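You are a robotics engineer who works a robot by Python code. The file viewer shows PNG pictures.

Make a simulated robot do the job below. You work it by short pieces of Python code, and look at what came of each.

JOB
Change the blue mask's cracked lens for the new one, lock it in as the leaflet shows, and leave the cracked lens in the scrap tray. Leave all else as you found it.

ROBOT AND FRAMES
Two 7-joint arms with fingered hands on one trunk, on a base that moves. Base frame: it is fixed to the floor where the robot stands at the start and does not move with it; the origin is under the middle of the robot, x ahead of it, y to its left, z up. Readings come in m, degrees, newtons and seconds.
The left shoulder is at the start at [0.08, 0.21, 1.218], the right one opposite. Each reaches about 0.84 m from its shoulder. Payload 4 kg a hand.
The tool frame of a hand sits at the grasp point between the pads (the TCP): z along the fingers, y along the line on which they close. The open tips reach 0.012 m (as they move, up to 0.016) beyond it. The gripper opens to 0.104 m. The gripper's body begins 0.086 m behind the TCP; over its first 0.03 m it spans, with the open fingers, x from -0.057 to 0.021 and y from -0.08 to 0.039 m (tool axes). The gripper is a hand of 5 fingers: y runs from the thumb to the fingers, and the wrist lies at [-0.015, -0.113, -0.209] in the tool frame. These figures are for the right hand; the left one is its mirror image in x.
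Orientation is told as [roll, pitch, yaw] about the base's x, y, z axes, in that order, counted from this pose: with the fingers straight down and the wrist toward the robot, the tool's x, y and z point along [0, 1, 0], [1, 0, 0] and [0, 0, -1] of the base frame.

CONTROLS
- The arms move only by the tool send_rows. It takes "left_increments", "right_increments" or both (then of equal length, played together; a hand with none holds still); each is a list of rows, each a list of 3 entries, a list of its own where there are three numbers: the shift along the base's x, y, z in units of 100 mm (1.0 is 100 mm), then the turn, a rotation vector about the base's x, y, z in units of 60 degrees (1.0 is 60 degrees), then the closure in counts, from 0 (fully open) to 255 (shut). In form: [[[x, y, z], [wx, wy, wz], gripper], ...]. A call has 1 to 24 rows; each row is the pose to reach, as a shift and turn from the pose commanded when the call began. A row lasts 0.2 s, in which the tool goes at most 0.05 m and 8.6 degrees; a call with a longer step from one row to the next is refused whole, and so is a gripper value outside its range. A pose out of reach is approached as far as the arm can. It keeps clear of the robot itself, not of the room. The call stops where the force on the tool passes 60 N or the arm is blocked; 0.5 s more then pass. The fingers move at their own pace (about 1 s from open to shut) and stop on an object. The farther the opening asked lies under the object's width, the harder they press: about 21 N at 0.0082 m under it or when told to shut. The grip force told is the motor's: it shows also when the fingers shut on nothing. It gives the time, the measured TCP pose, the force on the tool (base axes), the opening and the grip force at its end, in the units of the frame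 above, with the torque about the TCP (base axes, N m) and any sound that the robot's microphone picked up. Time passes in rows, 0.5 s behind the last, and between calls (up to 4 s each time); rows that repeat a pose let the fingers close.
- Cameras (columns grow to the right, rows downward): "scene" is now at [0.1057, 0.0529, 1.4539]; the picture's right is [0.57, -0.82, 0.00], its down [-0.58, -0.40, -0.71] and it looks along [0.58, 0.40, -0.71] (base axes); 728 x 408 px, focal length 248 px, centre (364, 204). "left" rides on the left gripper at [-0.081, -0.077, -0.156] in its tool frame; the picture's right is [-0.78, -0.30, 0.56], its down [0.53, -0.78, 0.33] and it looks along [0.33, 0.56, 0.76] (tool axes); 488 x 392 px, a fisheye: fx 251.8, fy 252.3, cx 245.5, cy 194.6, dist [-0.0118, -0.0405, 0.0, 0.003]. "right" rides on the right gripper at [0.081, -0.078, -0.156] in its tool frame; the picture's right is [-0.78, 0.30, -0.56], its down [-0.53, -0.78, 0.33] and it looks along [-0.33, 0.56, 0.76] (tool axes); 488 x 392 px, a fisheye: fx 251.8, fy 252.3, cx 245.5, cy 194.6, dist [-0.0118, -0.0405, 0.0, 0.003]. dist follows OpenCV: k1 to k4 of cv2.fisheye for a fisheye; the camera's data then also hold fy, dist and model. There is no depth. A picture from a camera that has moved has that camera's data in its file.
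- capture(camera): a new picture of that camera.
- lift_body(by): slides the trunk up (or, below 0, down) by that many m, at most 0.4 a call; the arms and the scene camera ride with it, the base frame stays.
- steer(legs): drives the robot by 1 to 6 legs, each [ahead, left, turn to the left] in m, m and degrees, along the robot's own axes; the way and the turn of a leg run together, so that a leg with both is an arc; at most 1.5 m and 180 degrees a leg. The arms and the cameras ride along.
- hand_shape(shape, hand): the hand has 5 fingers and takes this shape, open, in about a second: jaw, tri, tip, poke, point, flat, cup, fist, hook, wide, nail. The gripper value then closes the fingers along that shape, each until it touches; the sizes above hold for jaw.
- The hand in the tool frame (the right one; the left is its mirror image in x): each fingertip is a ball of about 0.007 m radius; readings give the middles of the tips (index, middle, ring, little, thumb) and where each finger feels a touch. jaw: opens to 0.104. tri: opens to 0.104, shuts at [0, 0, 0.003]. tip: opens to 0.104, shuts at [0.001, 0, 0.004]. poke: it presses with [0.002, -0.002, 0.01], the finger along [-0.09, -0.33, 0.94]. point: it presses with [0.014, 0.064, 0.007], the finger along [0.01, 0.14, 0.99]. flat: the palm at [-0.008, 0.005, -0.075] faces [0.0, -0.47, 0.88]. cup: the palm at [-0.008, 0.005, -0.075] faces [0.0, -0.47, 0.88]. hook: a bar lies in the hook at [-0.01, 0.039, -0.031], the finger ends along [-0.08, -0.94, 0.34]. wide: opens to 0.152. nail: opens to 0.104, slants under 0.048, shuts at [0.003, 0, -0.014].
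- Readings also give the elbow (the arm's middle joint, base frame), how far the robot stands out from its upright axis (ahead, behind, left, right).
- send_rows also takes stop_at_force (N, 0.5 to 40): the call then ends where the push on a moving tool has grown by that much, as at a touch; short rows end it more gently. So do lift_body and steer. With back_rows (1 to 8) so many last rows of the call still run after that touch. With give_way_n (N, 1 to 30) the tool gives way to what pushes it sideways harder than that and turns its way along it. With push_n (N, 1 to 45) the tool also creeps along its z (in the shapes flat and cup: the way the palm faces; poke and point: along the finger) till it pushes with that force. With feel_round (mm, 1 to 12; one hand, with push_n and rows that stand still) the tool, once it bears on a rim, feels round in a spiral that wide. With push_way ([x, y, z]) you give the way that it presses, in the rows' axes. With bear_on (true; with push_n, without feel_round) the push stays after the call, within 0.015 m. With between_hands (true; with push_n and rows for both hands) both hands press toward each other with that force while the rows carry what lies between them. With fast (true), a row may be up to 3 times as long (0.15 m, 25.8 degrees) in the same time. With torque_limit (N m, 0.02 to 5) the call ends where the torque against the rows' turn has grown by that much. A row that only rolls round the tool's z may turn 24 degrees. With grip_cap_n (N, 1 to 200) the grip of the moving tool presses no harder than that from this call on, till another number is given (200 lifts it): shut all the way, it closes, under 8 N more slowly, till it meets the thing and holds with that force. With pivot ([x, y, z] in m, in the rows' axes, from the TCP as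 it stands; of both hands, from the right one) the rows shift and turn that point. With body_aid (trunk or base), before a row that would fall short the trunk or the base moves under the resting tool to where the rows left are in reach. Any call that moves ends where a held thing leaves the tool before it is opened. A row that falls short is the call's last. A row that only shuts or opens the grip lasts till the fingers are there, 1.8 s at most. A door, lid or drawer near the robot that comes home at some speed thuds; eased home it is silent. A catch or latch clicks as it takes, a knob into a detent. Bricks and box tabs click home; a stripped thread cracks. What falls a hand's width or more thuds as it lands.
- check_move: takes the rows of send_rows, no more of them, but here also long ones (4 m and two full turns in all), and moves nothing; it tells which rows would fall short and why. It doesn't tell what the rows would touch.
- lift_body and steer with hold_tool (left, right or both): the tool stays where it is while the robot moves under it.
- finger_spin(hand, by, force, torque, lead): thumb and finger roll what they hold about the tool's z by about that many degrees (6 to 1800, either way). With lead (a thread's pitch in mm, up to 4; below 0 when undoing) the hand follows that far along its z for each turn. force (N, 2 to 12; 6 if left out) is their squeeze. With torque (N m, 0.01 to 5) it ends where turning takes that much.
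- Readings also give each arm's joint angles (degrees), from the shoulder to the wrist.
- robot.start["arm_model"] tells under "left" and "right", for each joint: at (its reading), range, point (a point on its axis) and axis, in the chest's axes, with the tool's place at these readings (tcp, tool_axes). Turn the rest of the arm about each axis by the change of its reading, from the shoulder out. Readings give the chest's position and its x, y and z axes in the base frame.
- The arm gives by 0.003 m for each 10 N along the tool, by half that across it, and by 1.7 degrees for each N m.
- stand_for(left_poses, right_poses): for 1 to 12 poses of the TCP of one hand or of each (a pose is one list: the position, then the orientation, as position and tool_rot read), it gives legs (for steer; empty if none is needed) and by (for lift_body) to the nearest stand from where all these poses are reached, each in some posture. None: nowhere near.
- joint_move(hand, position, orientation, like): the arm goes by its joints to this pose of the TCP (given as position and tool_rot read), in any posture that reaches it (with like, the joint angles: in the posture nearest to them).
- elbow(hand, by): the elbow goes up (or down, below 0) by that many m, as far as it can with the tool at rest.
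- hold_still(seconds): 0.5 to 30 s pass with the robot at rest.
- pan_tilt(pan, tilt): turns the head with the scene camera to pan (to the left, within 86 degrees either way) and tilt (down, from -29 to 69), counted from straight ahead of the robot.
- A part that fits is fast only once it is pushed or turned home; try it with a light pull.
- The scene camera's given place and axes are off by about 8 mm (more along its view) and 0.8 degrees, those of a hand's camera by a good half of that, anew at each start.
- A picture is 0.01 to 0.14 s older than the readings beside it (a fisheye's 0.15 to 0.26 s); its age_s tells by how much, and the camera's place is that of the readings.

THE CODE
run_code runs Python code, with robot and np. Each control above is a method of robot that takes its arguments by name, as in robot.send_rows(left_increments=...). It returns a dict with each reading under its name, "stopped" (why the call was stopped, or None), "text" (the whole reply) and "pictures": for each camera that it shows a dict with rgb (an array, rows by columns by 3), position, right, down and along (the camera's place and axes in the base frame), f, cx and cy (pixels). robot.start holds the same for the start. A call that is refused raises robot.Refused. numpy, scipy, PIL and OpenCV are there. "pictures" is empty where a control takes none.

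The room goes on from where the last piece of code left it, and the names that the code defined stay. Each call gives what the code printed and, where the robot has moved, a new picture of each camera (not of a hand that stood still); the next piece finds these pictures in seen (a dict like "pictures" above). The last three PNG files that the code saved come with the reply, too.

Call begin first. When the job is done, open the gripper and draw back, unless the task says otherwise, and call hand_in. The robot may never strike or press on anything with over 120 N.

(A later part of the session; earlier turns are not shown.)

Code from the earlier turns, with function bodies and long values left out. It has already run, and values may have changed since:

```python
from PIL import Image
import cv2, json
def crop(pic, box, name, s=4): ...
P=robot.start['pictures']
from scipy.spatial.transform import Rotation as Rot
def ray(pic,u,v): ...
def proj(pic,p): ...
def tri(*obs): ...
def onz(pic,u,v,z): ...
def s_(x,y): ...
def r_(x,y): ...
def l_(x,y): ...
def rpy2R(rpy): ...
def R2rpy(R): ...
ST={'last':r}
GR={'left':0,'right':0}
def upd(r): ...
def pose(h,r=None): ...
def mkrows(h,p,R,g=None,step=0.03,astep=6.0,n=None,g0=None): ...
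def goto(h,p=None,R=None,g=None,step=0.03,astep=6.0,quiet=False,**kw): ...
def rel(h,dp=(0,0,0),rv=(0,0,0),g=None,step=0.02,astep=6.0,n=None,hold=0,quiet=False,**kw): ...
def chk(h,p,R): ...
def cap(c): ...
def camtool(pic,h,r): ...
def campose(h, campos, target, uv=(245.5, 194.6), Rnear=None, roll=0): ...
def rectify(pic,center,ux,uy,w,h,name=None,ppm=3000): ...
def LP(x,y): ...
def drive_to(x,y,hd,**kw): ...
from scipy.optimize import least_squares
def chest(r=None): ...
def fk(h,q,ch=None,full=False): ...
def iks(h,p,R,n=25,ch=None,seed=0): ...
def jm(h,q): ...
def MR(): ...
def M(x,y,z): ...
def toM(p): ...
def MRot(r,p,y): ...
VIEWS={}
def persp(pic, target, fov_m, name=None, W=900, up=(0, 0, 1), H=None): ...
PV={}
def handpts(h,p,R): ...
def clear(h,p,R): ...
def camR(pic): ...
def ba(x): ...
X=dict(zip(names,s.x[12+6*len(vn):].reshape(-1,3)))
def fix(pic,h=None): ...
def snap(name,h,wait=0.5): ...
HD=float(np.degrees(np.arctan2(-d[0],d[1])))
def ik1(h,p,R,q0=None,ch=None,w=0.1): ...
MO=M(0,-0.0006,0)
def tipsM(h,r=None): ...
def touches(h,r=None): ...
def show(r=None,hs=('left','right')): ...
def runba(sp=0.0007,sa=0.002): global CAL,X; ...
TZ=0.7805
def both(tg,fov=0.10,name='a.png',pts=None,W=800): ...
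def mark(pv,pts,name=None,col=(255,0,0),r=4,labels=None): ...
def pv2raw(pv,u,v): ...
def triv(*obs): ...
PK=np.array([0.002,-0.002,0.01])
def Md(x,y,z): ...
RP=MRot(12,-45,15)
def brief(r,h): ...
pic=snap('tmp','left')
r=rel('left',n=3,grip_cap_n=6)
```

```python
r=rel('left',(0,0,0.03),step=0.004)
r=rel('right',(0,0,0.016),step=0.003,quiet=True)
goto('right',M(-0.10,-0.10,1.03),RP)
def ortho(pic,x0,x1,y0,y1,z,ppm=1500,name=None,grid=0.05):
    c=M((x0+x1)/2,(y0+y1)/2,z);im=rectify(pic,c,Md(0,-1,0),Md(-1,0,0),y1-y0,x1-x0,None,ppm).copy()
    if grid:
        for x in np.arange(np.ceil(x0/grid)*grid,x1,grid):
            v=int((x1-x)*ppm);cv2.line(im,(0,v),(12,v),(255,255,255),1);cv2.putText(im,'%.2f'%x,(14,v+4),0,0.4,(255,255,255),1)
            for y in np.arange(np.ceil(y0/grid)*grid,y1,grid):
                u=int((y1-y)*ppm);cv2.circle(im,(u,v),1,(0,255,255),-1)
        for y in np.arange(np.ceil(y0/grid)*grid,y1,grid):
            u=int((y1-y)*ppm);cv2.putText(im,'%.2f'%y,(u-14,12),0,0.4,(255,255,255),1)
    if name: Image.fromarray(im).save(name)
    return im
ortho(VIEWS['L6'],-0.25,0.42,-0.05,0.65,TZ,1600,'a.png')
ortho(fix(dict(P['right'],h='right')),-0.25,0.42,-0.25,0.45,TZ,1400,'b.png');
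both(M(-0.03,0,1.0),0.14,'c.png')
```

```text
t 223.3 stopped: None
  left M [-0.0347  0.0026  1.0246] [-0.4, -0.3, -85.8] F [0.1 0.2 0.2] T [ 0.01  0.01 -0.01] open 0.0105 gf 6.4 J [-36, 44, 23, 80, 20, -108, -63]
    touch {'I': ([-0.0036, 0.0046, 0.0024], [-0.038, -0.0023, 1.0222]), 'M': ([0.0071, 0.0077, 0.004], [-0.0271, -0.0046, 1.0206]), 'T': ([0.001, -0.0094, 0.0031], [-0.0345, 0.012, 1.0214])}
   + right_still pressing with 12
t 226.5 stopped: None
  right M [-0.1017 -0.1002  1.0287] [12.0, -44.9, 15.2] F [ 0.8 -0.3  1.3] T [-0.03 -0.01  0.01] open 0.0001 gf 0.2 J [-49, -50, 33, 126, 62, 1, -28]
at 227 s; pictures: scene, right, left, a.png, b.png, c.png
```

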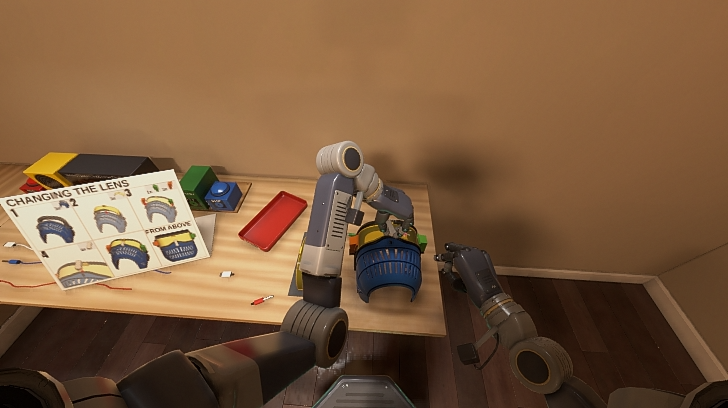

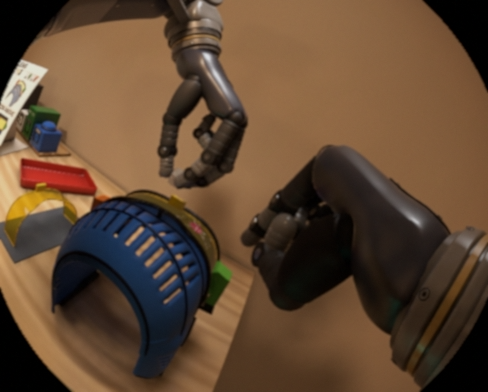

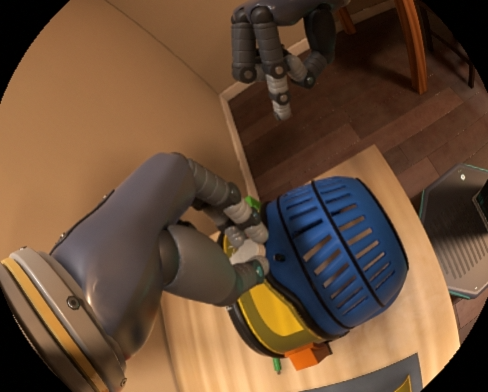

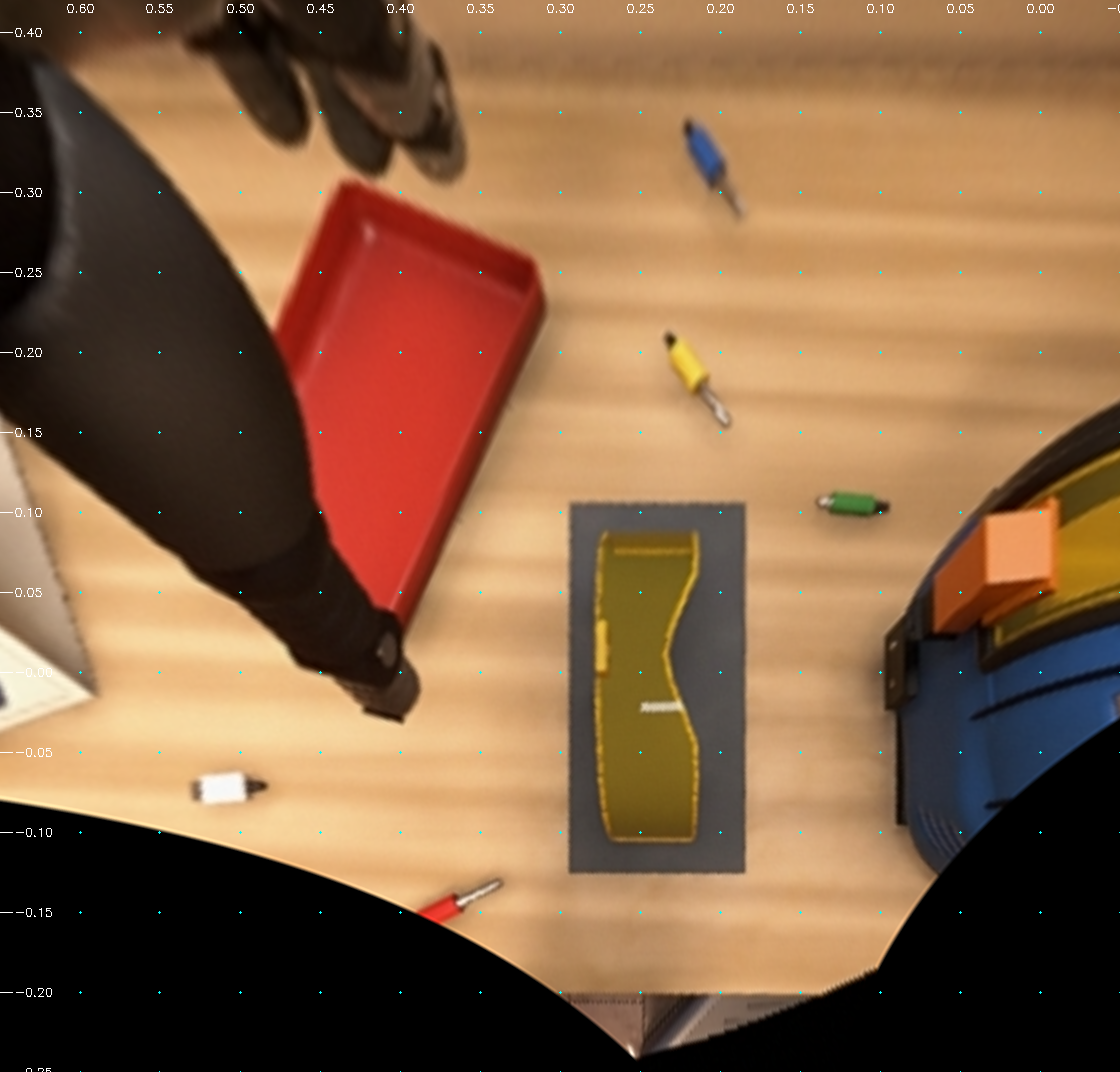

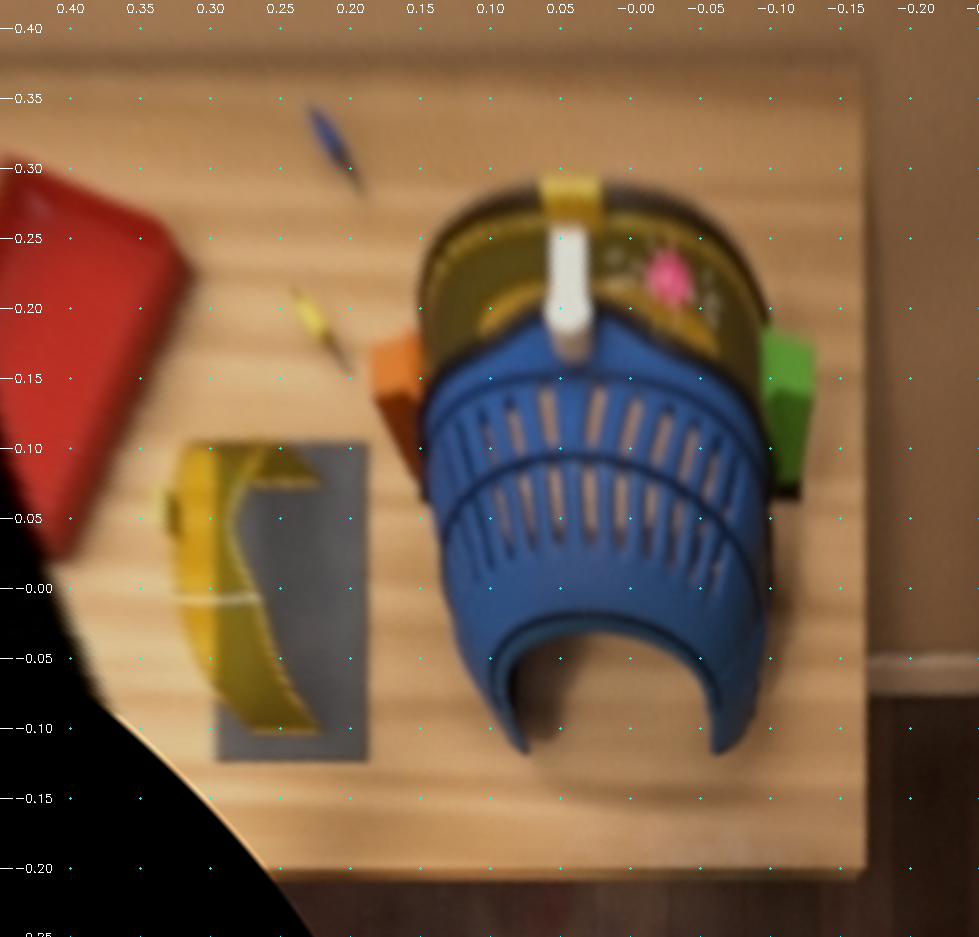

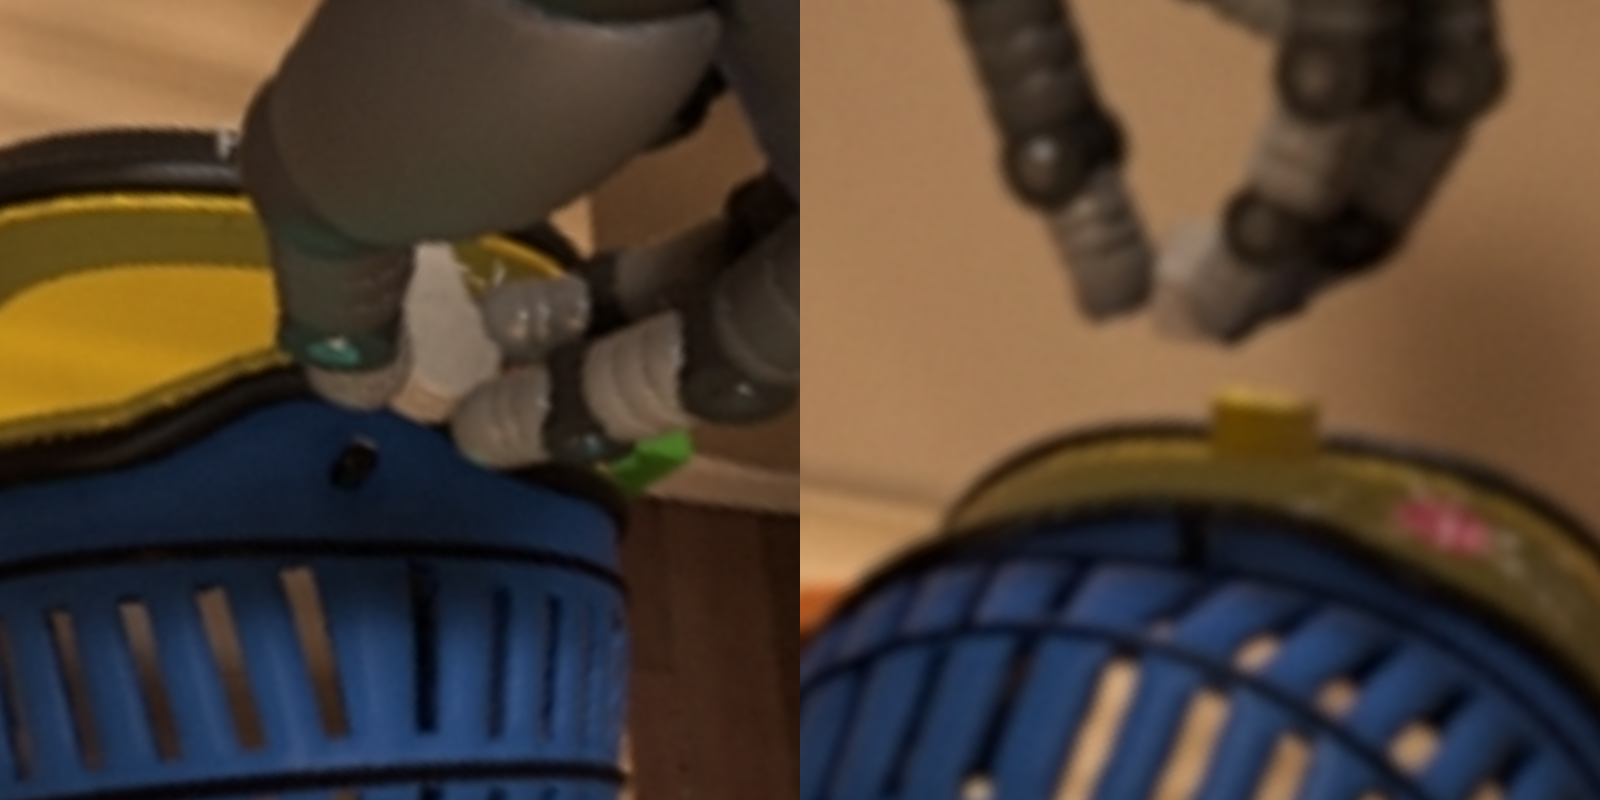

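```python
goto('left',M(-0.05,0.25,1.03),MRot(0,0,-70),step=0.02,quiet=True)
goto('left',M(-0.07,0.39,0.90),MRot(0,0,-60),step=0.02)
goto('left',M(-0.07,0.39,TZ+0.03),MRot(0,0,-60),step=0.012);print(toM(ST['last']['left_elbow']))
r=rel('left',(0,0,-0.025),step=0.0012,stop_at_force=2.5)
pic=snap('tmp','left');persp(pic,M(-0.07,0.39,TZ+0.008),0.12,'a.png',900);
```

```text
t 233.8 stopped: None
  left M [-0.0691  0.3894  0.9009] [0.1, 0.2, -60.0] F [-0.7  1.3  0.2] T [ 0.01 -0.    0.  ] open 0.01 gf 5.7 J [44, 27, -15, 77, 45, -102, -84]
    touch {'I': ([-0.0044, 0.0049, 0.0033], [-0.0705, 0.383, 0.8976]), 'M': ([0.0066, 0.0084, 0.0038], [-0.0592, 0.3855, 0.8971]), 'T': ([0.0017, -0.0081, 0.0025], [-0.0717, 0.3973, 0.8984])}
t 235.8 stopped: None
  left M [-0.0722  0.3909  0.8091] [0.0, 0.2, -60.0] F [-0.2 -1.4 -0.1] T [-0.03  0.02 -0.02] open 0.01 gf 5.7 J [44, 24, -15, 63, 43, -90, -95]
    touch {'I': ([-0.0041, 0.0048, 0.0031], [-0.0734, 0.3847, 0.806]), 'M': ([0.0064, 0.0076, 0.0034], [-0.0629, 0.3875, 0.8057]), 'T': ([0.0012, -0.0076, 0.0028], [-0.075, 0.3981, 0.8063])}
[-0.3679  0.334   1.016 ]
t 239.5 stopped: stopped in row 16 (left hand): the force on the tool changed by as much as was asked; the commanded pose now l
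  left M [-0.0692  0.3893  0.7936] [-0.2, -0.3, -60.0] F [0.7 1.3 0.3] T [ 0.02 -0.    0.02] open 0.0101 gf 6.0 J [43, 24, -15, 60, 43, -87, -97]
    touch {'I': ([-0.0044, 0.0054, 0.0034], [-0.0703, 0.3824, 0.7902]), 'M': ([0.007, 0.008, 0.0031], [-0.0591, 0.3859, 0.7905]), 'T': ([0.0008, -0.008, 0.0026], [-0.0725, 0.3966, 0.791])}
at 240 s; pictures: scene, left, a.png
```

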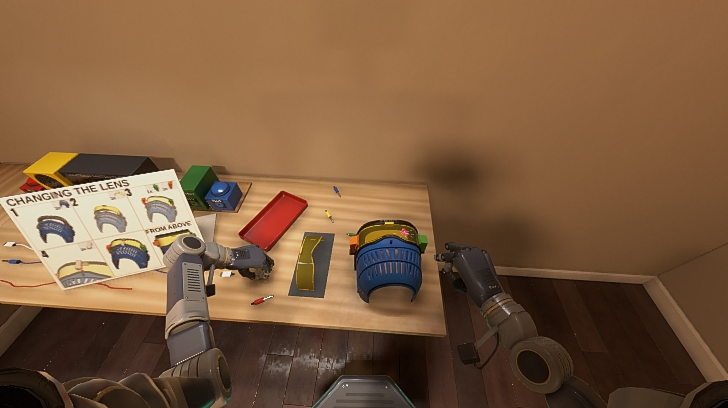

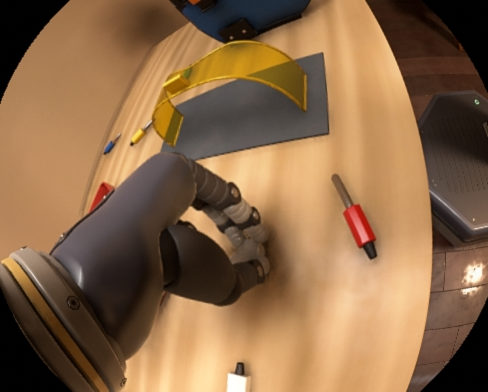

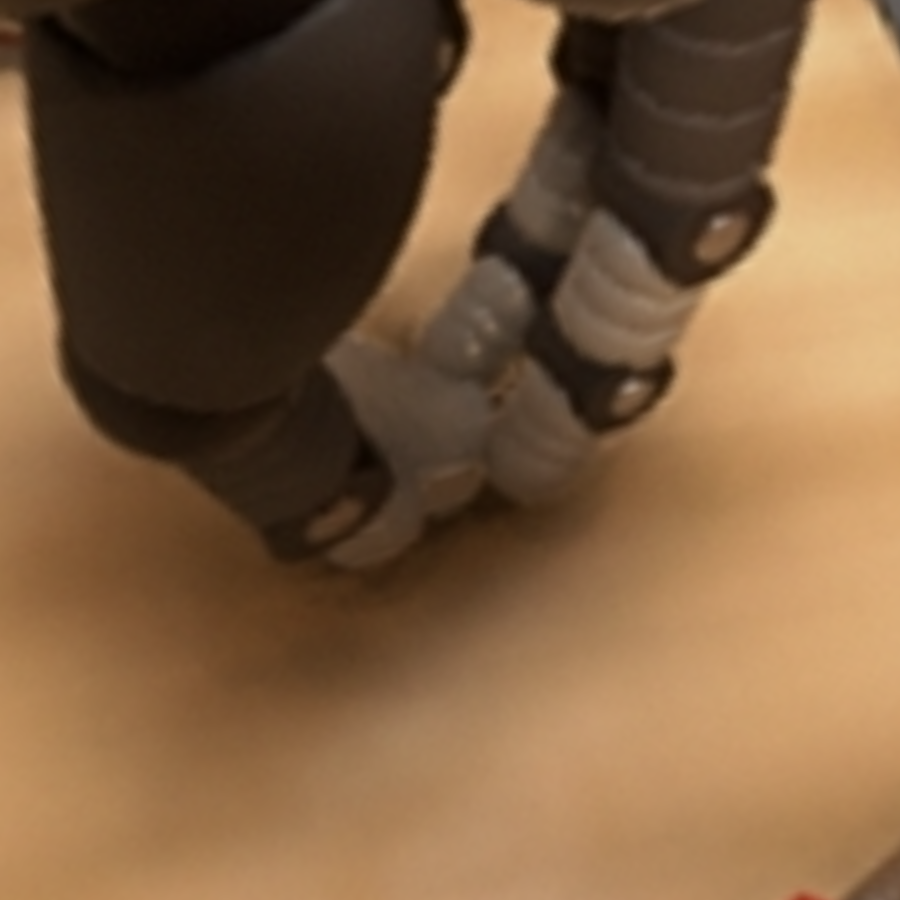

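```python
def opengrip(h,g0,g1,n=8):
    rows=[[[0,0,0],[0,0,0],int(round(g0+(g1-g0)*(i+1)/n))] for i in range(n)]
    GR[h]=g1;return upd(robot.send_rows(**{h+'_increments':rows}))
r=opengrip('left',235,165);show(r,('left',))
r=rel('left',(0,0,0.03),step=0.006)
pic=snap('k1','left');persp(pic,M(-0.06,0.395,TZ+0.008),0.12,'a.png',900);
goto('left',M(-0.02,0.47,0.86),MRot(0,0,-50))
pic=snap('k2','left');persp(pic,M(-0.06,0.395,TZ+0.008),0.12,'b.png',900);
```

```text
t 242.7 stopped: None
  left M [-0.0691  0.3893  0.7933] [-0.2, -0.3, -60.0] F [ 0.  -0.3 -0.4] T [ 0.   -0.04  0.  ] open 0.0358 gf 0.0 J [43, 24, -15, 60, 43, -87, -97]
   + left_mean force [-0.01, 0.1, 0.16]
   + right_mean force [0.05, -0.09, 0.06]
t 244.1 stopped: None
  left M [-0.07    0.3913  0.8237] [-0.2, -0.3, -60.0] F [-0.7 -0.6  0.3] T [ 0.01 -0.01  0.01] open 0.0359 gf 0.0 J [44, 25, -14, 65, 43, -92, -93]
t 245.8 stopped: None
  left M [-0.0188  0.4684  0.8593] [-0.1, 0.1, -50.1] F [-0.7 -0.4  0.4] T [-0.01  0.   -0.02] open 0.0359 gf 0.0 J [44, 39, -11, 51, 44, -89, -89]
at 246 s; pictures: scene, left, a.png, b.png
```

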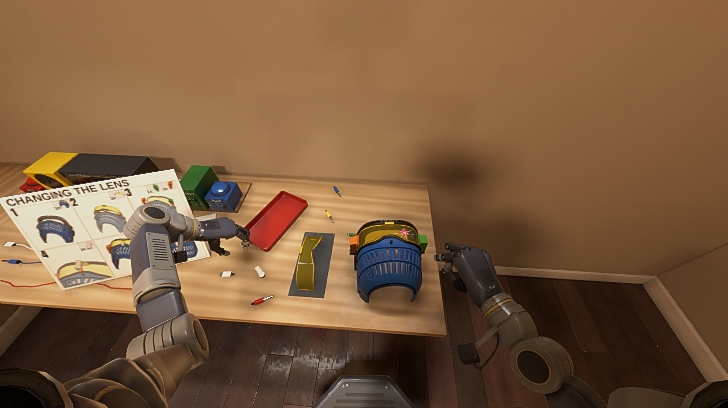

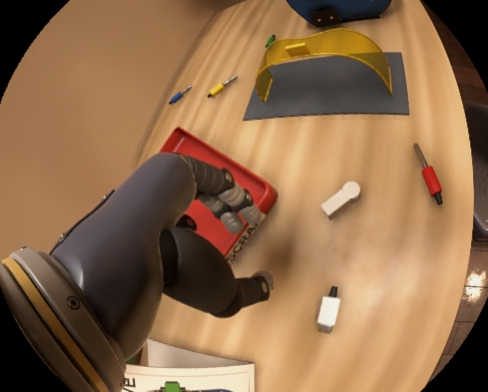

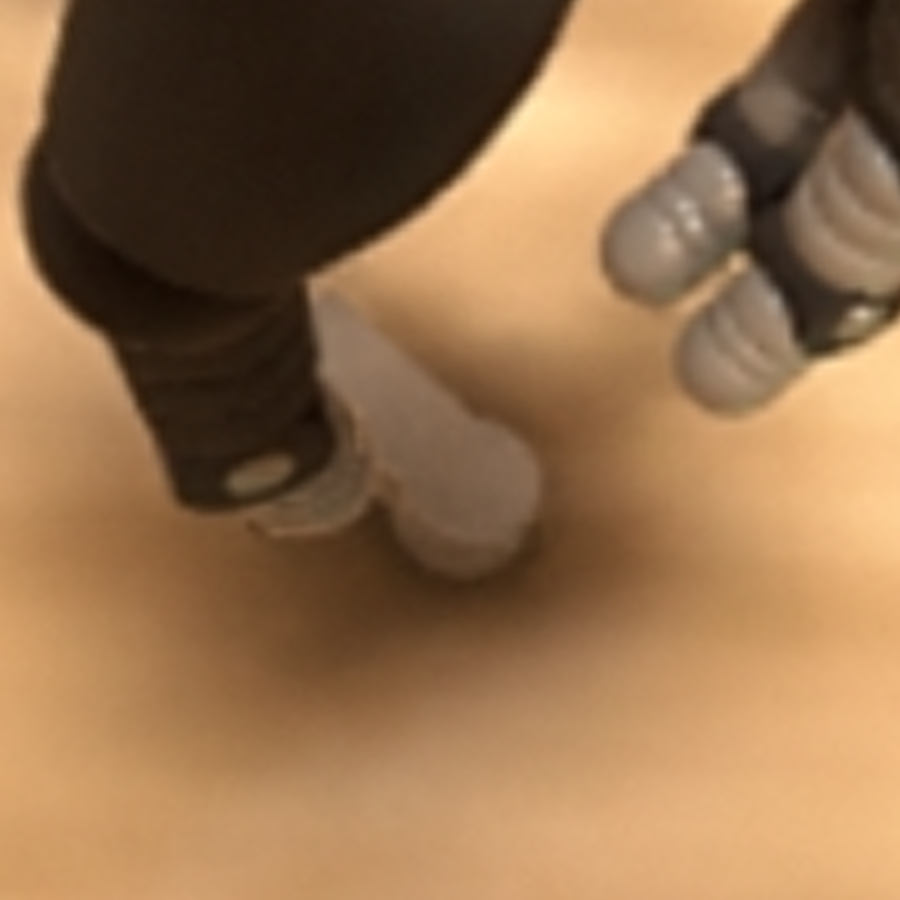

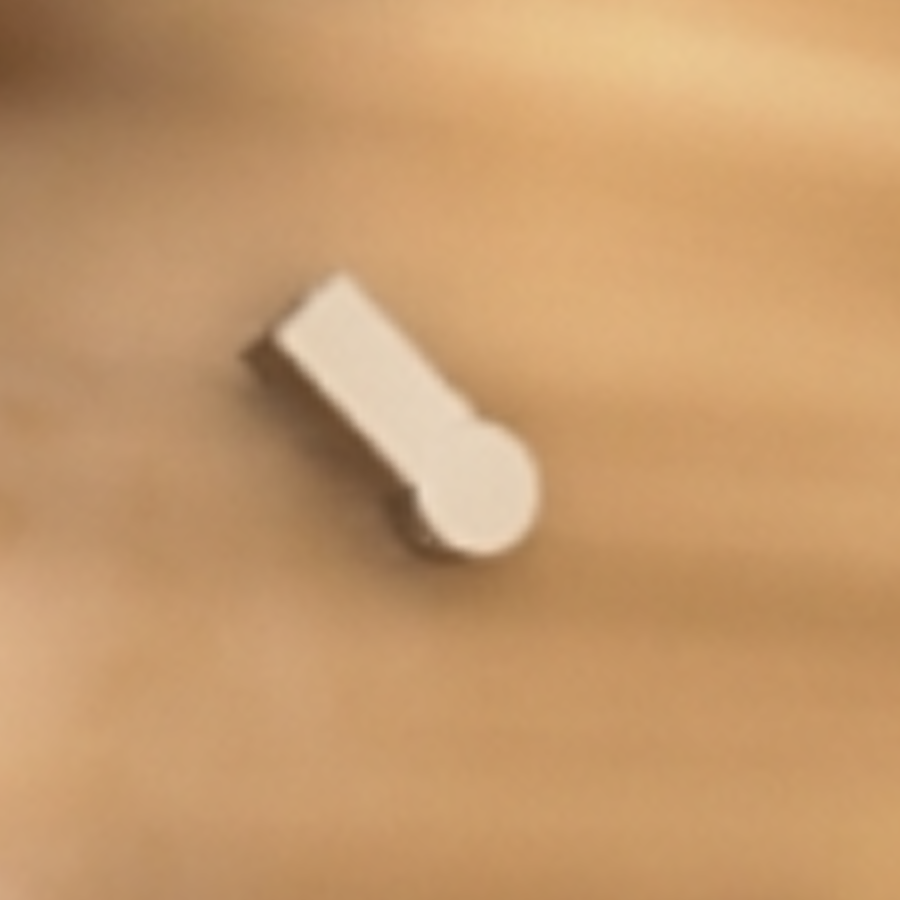

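```python
TO=MO.copy();THD=HD
def TR_(): return Rot.from_euler('z',THD,degrees=True).as_matrix()
def T(x,y,z): return TO+TR_()@np.array([x,y,z],float)
def toT(p): return ((np.array(p)-TO)@TR_()).round(4)
def TRot(r,p,y): return rpy2R([r,p,y+THD])
goto('left',M(-0.04,0.42,0.96),MRot(0,0,-50),quiet=True)
goto('left',M(0.06,0.17,1.0),MRot(-5,0,-60));snap('m1','left')
PV['m1']=persp(VIEWS['m1'],M(-0.02,0.03,0.90),0.28,'a.png',1100)
goto('left',M(0.03,0.10,1.03),MRot(0,0,0));snap('m2','left')
PV['m2']=persp(VIEWS['m2'],M(-0.02,0.0,0.93),0.30,'b.png',1100)
```

```text
t 250.7 stopped: None
  left M [0.0601 0.169  1.0008] [-4.8, -0.3, -59.9] F [ 0.2  1.3 -0.8] T [ 0.01  0.03 -0.01] open 0.0359 gf 0.0 J [10, 46, -17, 68, 46, -93, -48]
t 253.9 stopped: None
  left M [0.0308 0.1008 1.0297] [0.2, 0.3, 0.2] F [ 0.1 -0.3  0.5] T [ 0.01 -0.   -0.02] open 0.0359 gf 0.2 J [-6, 37, -24, 94, -2, -95, 27]
at 254 s; pictures: scene, left, a.png, b.png
```

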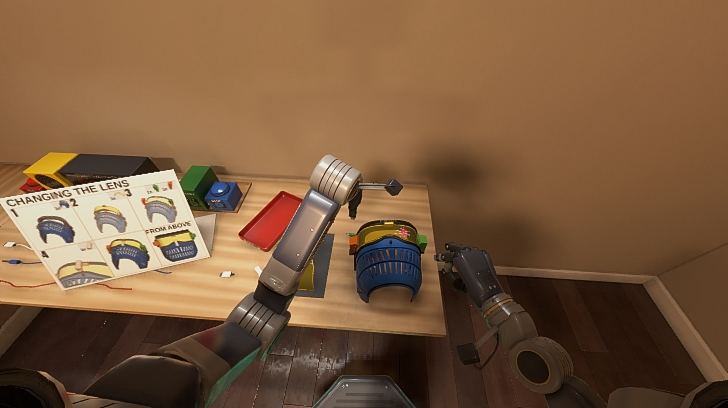

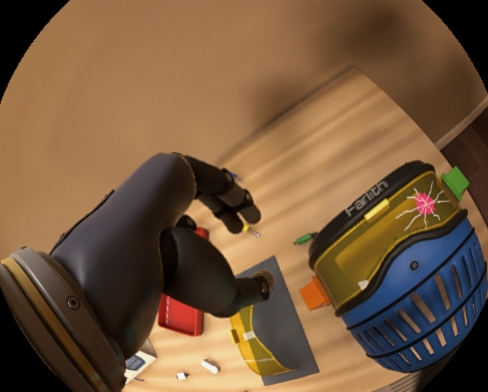

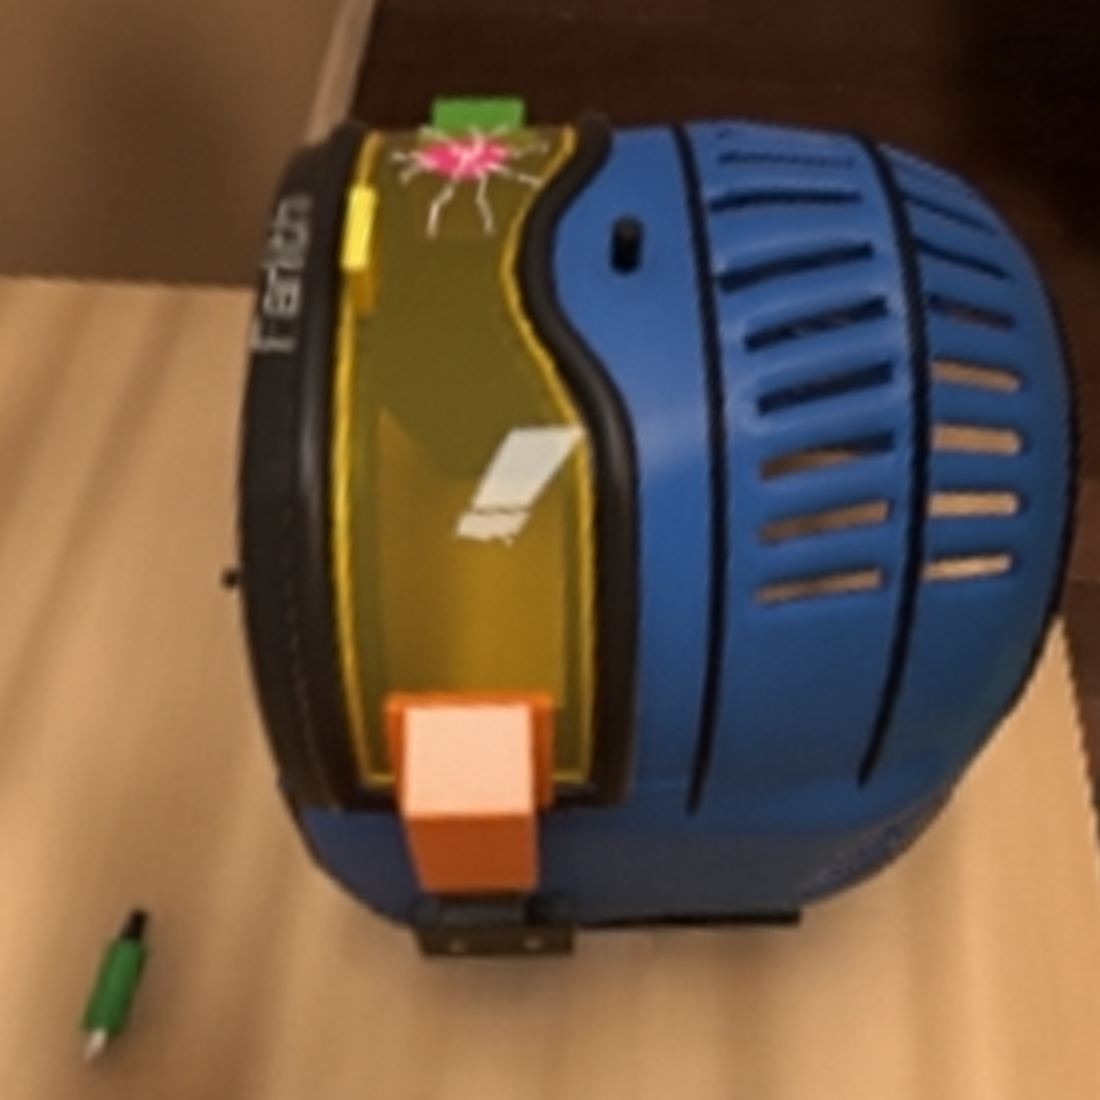

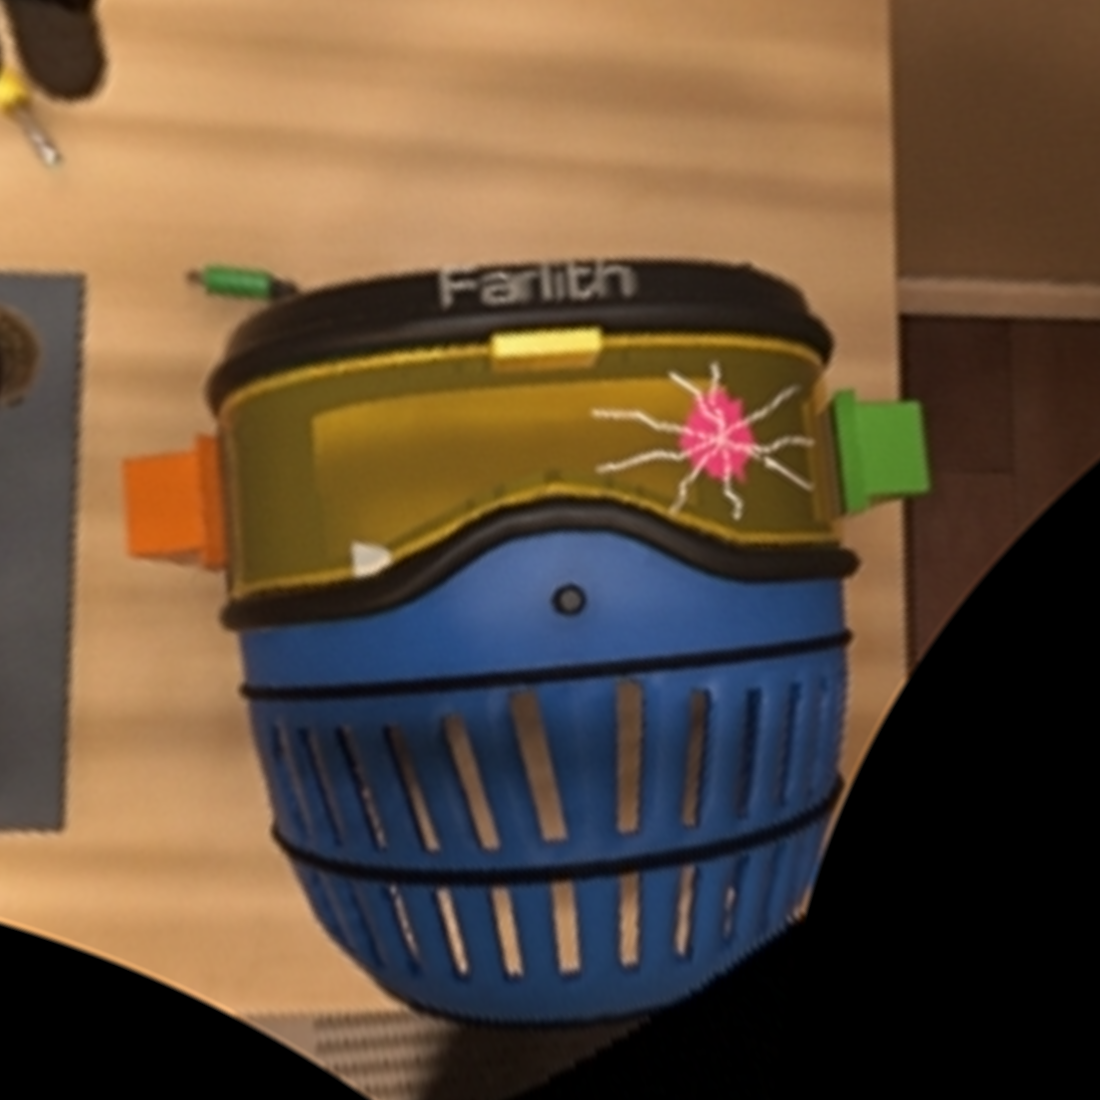

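```python
XM={n:toT(p) for n,p in X.items()}
def fitmask(obs,apply=True,full=False):
    global MO,HD
    def place(x,q):
        R=Rot.from_euler('z',x[2],degrees=True).as_matrix()
        if full: R=R@Rot.from_euler('xy',x[4:6],degrees=True).as_matrix()
        return np.array([x[0],x[1],x[3] if full else 0])+[0,0,0.9]+(np.array(q)-[0,0,0.9])@R.T
    def f(x):
        res=[]
        for v,o in obs.items():
            for n,uv in o.items():
                if n in XM:
                    c,d=ray(PV[v],*uv);q=place(x,XM[n])-c;res.append((q-d*(q@d))*1000)
        return np.concatenate(res)
    s=least_squares(f,[MO[0],MO[1],HD]+([0,0,0] if full else []),loss='soft_l1',x_scale=[.001,.001,.5]+([.001,.5,.5] if full else []))
    print('mask in table frame',toT([s.x[0],s.x[1],0])[:2],'yaw',round(s.x[2]-THD,2),s.x[3:].round(4),'rms mm',np.sqrt(np.mean(s.fun**2)).round(2),'max',np.abs(s.fun).max().round(1))
    if apply: MO=np.array([s.x[0],s.x[1],0]);HD=float(s.x[2])
o={'m1':dict(oOF=(404,813),oON=(535,813),oBF=(421,890),oBN=(536,890),oPF=(389,695),oPN=(551,694),sL1=(458,946),sL2=(533,943),tFL=(342,268),tNL=(363,268),tFR=(356,186),tNR=(374,187),gOF=(434,99),gON=(523,99),pink=(468,157),fLN=(800,922)),
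'm2':dict(oOF=(123,460),oON=(128,555),tFL=(491,338),tNL=(493,359),tFR=(600,328),tNR=(602,349),pink=(721,439),gOF=(919,401),gON=(930,491),gPF=(835,392),gPN=(846,514))}
fitmask(o,False,True);fitmask(o)
p,e=tri((PV['m1'],627,229),(PV['m2'],569,600));print('peg top',toM(p),e);XM['peg']=toM(p)
for n,obs in dict(aL1f=(('L1',484,760),('R1',452,722),('c2',530,826),('c1',711,720)),aL1n=(('L1',490,912),('R1',453,866),('c2',544,980),('c1',739,858)),
   aR1f=(('L1',588,768),('R1',553,724),('c2',640,824),('c3',617,843)),aR1n=(('L1',569,918),('R1',532,873),('c2',620,982),('c3',593,984)),
   bCn=(('L1',484,1072),('R1',521,1030),('c2',619,1121),('c1',739,1026)),
   l1L=(('L3',755,641),('L4',746,853),('L5',606,808),('L2',581,911)),l2L=(('L3',942,638),('L4',923,846),('L5',778,925),('L2',745,1022)),
   l1R=(('R3',330,556),('R4',349,735),('R5',446,743),('R2',481,838)),l2R=(('R3',158,547),('R4',184,717),('R5',263,836),('R2',309,920)),
   stL=(('L4',319,559),('L3',363,318),('c3',425,404)),stR=(('R4',780,486),('c3',866,386))).items():
    p,e=triv(*obs);XM[n]=toT(p);print(n,XM[n],e)
```

```text
mask in table frame [0.0005 0.0029] yaw 5.11 [ 0.     -0.1275 -0.1242] rms mm 0.41 max 1.3
mask in table frame [0.0004 0.0029] yaw 5.09 [] rms mm 0.42 max 1.3
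peg top [-0.0349  0.0001  0.9808] [0.0002, 0.0002]
aL1f [-0.0548  0.0117  0.9771] [0.0005, 0.0009, 0.0008, 0.0005]
aL1n [-0.0854  0.008   0.9822] [0.0003, 0.0005, 0.0005, 0.0005]
aR1f [-0.0545 -0.0118  0.9731] [0.0005, 0.0015, 0.0008, 0.0009]
aR1n [-0.0863 -0.0085  0.9791] [0.0004, 0.0005, 0.0004, 0.0007]
bCn [-0.1225 -0.0011  0.9468] [0.0058, 0.0024, 0.0043, 0.0039]
l1L [-0.0518  0.091   0.8764] [0.0009, 0.0018, 0.0008, 0.001]
l2L [-0.0932  0.086   0.8801] [0.0007, 0.0014, 0.0009, 0.0005]
l1R [-0.0513 -0.0904  0.8787] [0.001, 0.0013, 0.0019, 0.0004]
l2R [-0.0922 -0.0852  0.8815] [0.0008, 0.0012, 0.0017, 0.0002]
stL [0.0516 0.0602 0.938 ] [0.0009, 0.0009, 0.0007]
stR [ 0.0504 -0.0619  0.9422] [0.0, 0.0]
at 254 s; pictures: none, as the robot has not moved
```

```python
RK=MRot(-60,0,0)
def keyTCP(R,side=1,y=0.101,z=0.917): return M(0,side*y,z)-R@np.array([0,0,0.0035])
pk=keyTCP(RK)
print(ik1('left',pk,RK));chk('left',pk-RK[:,2]*0.06+[0,0,0.03],RK)
goto('left',M(0.0,0.18,1.0),MRot(-30,0,0),g=150,quiet=True)
goto('left',pk-RK[:,2]*0.04,RK);print(toM(ST['last']['left_elbow']))
goto('left',pk-RK[:,2]*0.03,RK)
def MP(*ns): return [M(*XM[n]) for n in ns]
OK_=['oOF','oON','oIF','oIN','oPF','oPN','oBF','oBN','sL1','sL2']
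pic=snap('tmp','left');pv=persp(pic,M(0,0.10,0.905),0.12,None,1000);mark(pv,MP(*OK_),'a.png');
```

```text
('err 0.00 margin 62', [26.0, 4.0, -24.0, 85.0, 63.0, -53.0, -2.0], [0.19, 0.44, 1.0])
every row is in reach
left fingertips at the last pose, as now bent (base frame): [[0.652, 0.428, 0.984], [0.651, 0.436, 0.969], [0.601, 0.484, 0.985], [0.597, 0.494, 0.978], [0.602, 0.418, 0.977]]
t 258.3 stopped: None
  left M [-0.0026  0.1419  0.9381] [-60.1, 0.2, 0.0] F [ 0.1 -0.   0. ] T [-0.03  0.01 -0.01] open 0.0413 gf 0.0 J [14, 4, -3, 88, 62, -62, -2]
[-0.4098  0.2868  0.995 ]
t 259.4 stopped: None
  left M [0.0007 0.1281 0.9335] [-60.0, 0.2, 0.0] F [-1.   0.7  0.5] T [-0.   -0.01 -0.02] open 0.0413 gf 0.0 J [12, 4, -4, 88, 61, -59, -2]
at 260 s; pictures: scene, left, a.png
```

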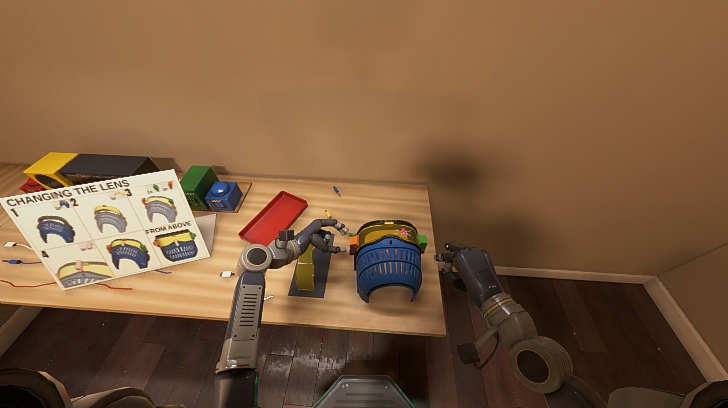

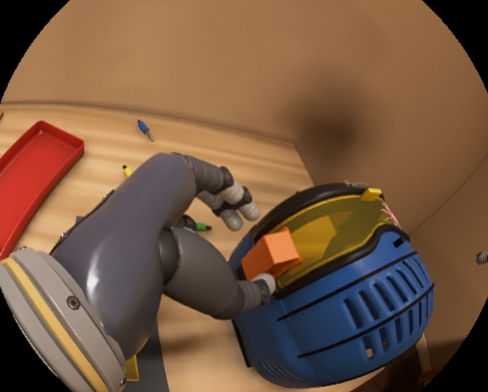

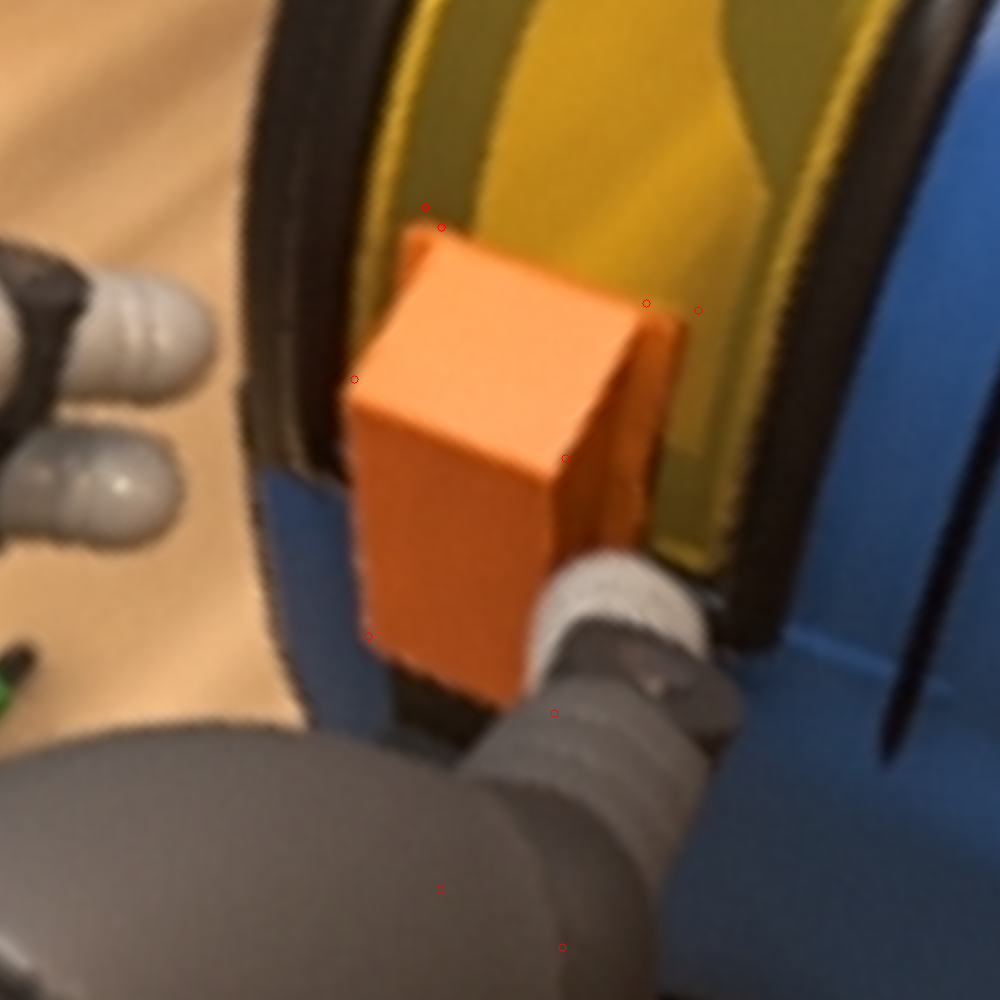

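```python
RP=MRot(12,-45,12)
goto('right',M(-0.08,-0.02,1.01)-RP@PK,RP,quiet=True)
goto('right',M(-0.057,0.018,0.992)-RP@PK,RP,step=0.01)
r=rel('right',(0,0,-0.028),step=0.0015,stop_at_force=3)
r=rel('right',n=7,push_n=16,push_way=[0,0,-1],bear_on=True)
r=rel('left',RK[:,2]*0.027,step=0.002,g=160,stop_at_force=3);print(tipsM('left')[[0,1,4]])
pic=snap('tmp','left');pv=persp(pic,M(0,0.10,0.905),0.12,None,1000);mark(pv,MP(*OK_),'a.png');
```

```text
t 262.7 stopped: None
  right M [-0.0593  0.0142  1.0035] [12.0, -45.2, 12.5] F [-0.3 -0.  -0.2] T [-0.01  0.01 -0.01] open 0.0001 gf 0.1 J [-16, -22, -1, 116, 34, -12, -26]
t 266.3 stopped: stopped in row 15 (right hand): the force on the tool changed by as much as was asked; the commanded pose now 
  right M [-0.061   0.0131  0.9838] [12.0, -45.3, 12.5] F [-0.4  0.2  2.6] T [ 0.02  0.04 -0.01] open 0.0001 gf 0.0 J [-22, -23, 4, 112, 38, -8, -28]
    touch {'I': ([0.0011, -0.0044, 0.0058], [-0.0607, 0.0155, 0.9768])}
t 268.2 stopped: None
  right M [-0.0618  0.0121  0.9833] [12.3, -45.7, 11.9] F [-1.1  1.3 15.9] T [-0.1   0.3   0.04] open 0.0001 gf 0.1 J [-25, -23, 6, 112, 39, -6, -28]
    touch {'I': ([0.0016, -0.0015, 0.006], [-0.0595, 0.0155, 0.9784]), 'T': ([-0.0002, -0.0245, -0.021], [-0.0919, 0.001, 0.9801])}
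   + left_mean force [0.19, 0.01, -0.17]
   + right_mean force [-1.2, -0.01, 13.68]
   + right_still pressing with 16
t 272.0 stopped: None
  left M [0.0012 0.1041 0.9202] [-60.1, 0.2, 0.0] F [ 0.3 -0.1 -0.9] T [ 0.01 -0.01 -0.01] open 0.0393 gf 0.1 J [9, 4, -6, 85, 61, -54, -2]
   + right_still pressing with 16
[[ 0.027   0.096   0.9262]
 [ 0.0281  0.1056  0.9113]
 [-0.0266  0.1006  0.9182]]
at 273 s; pictures: scene, right, left, a.png
```

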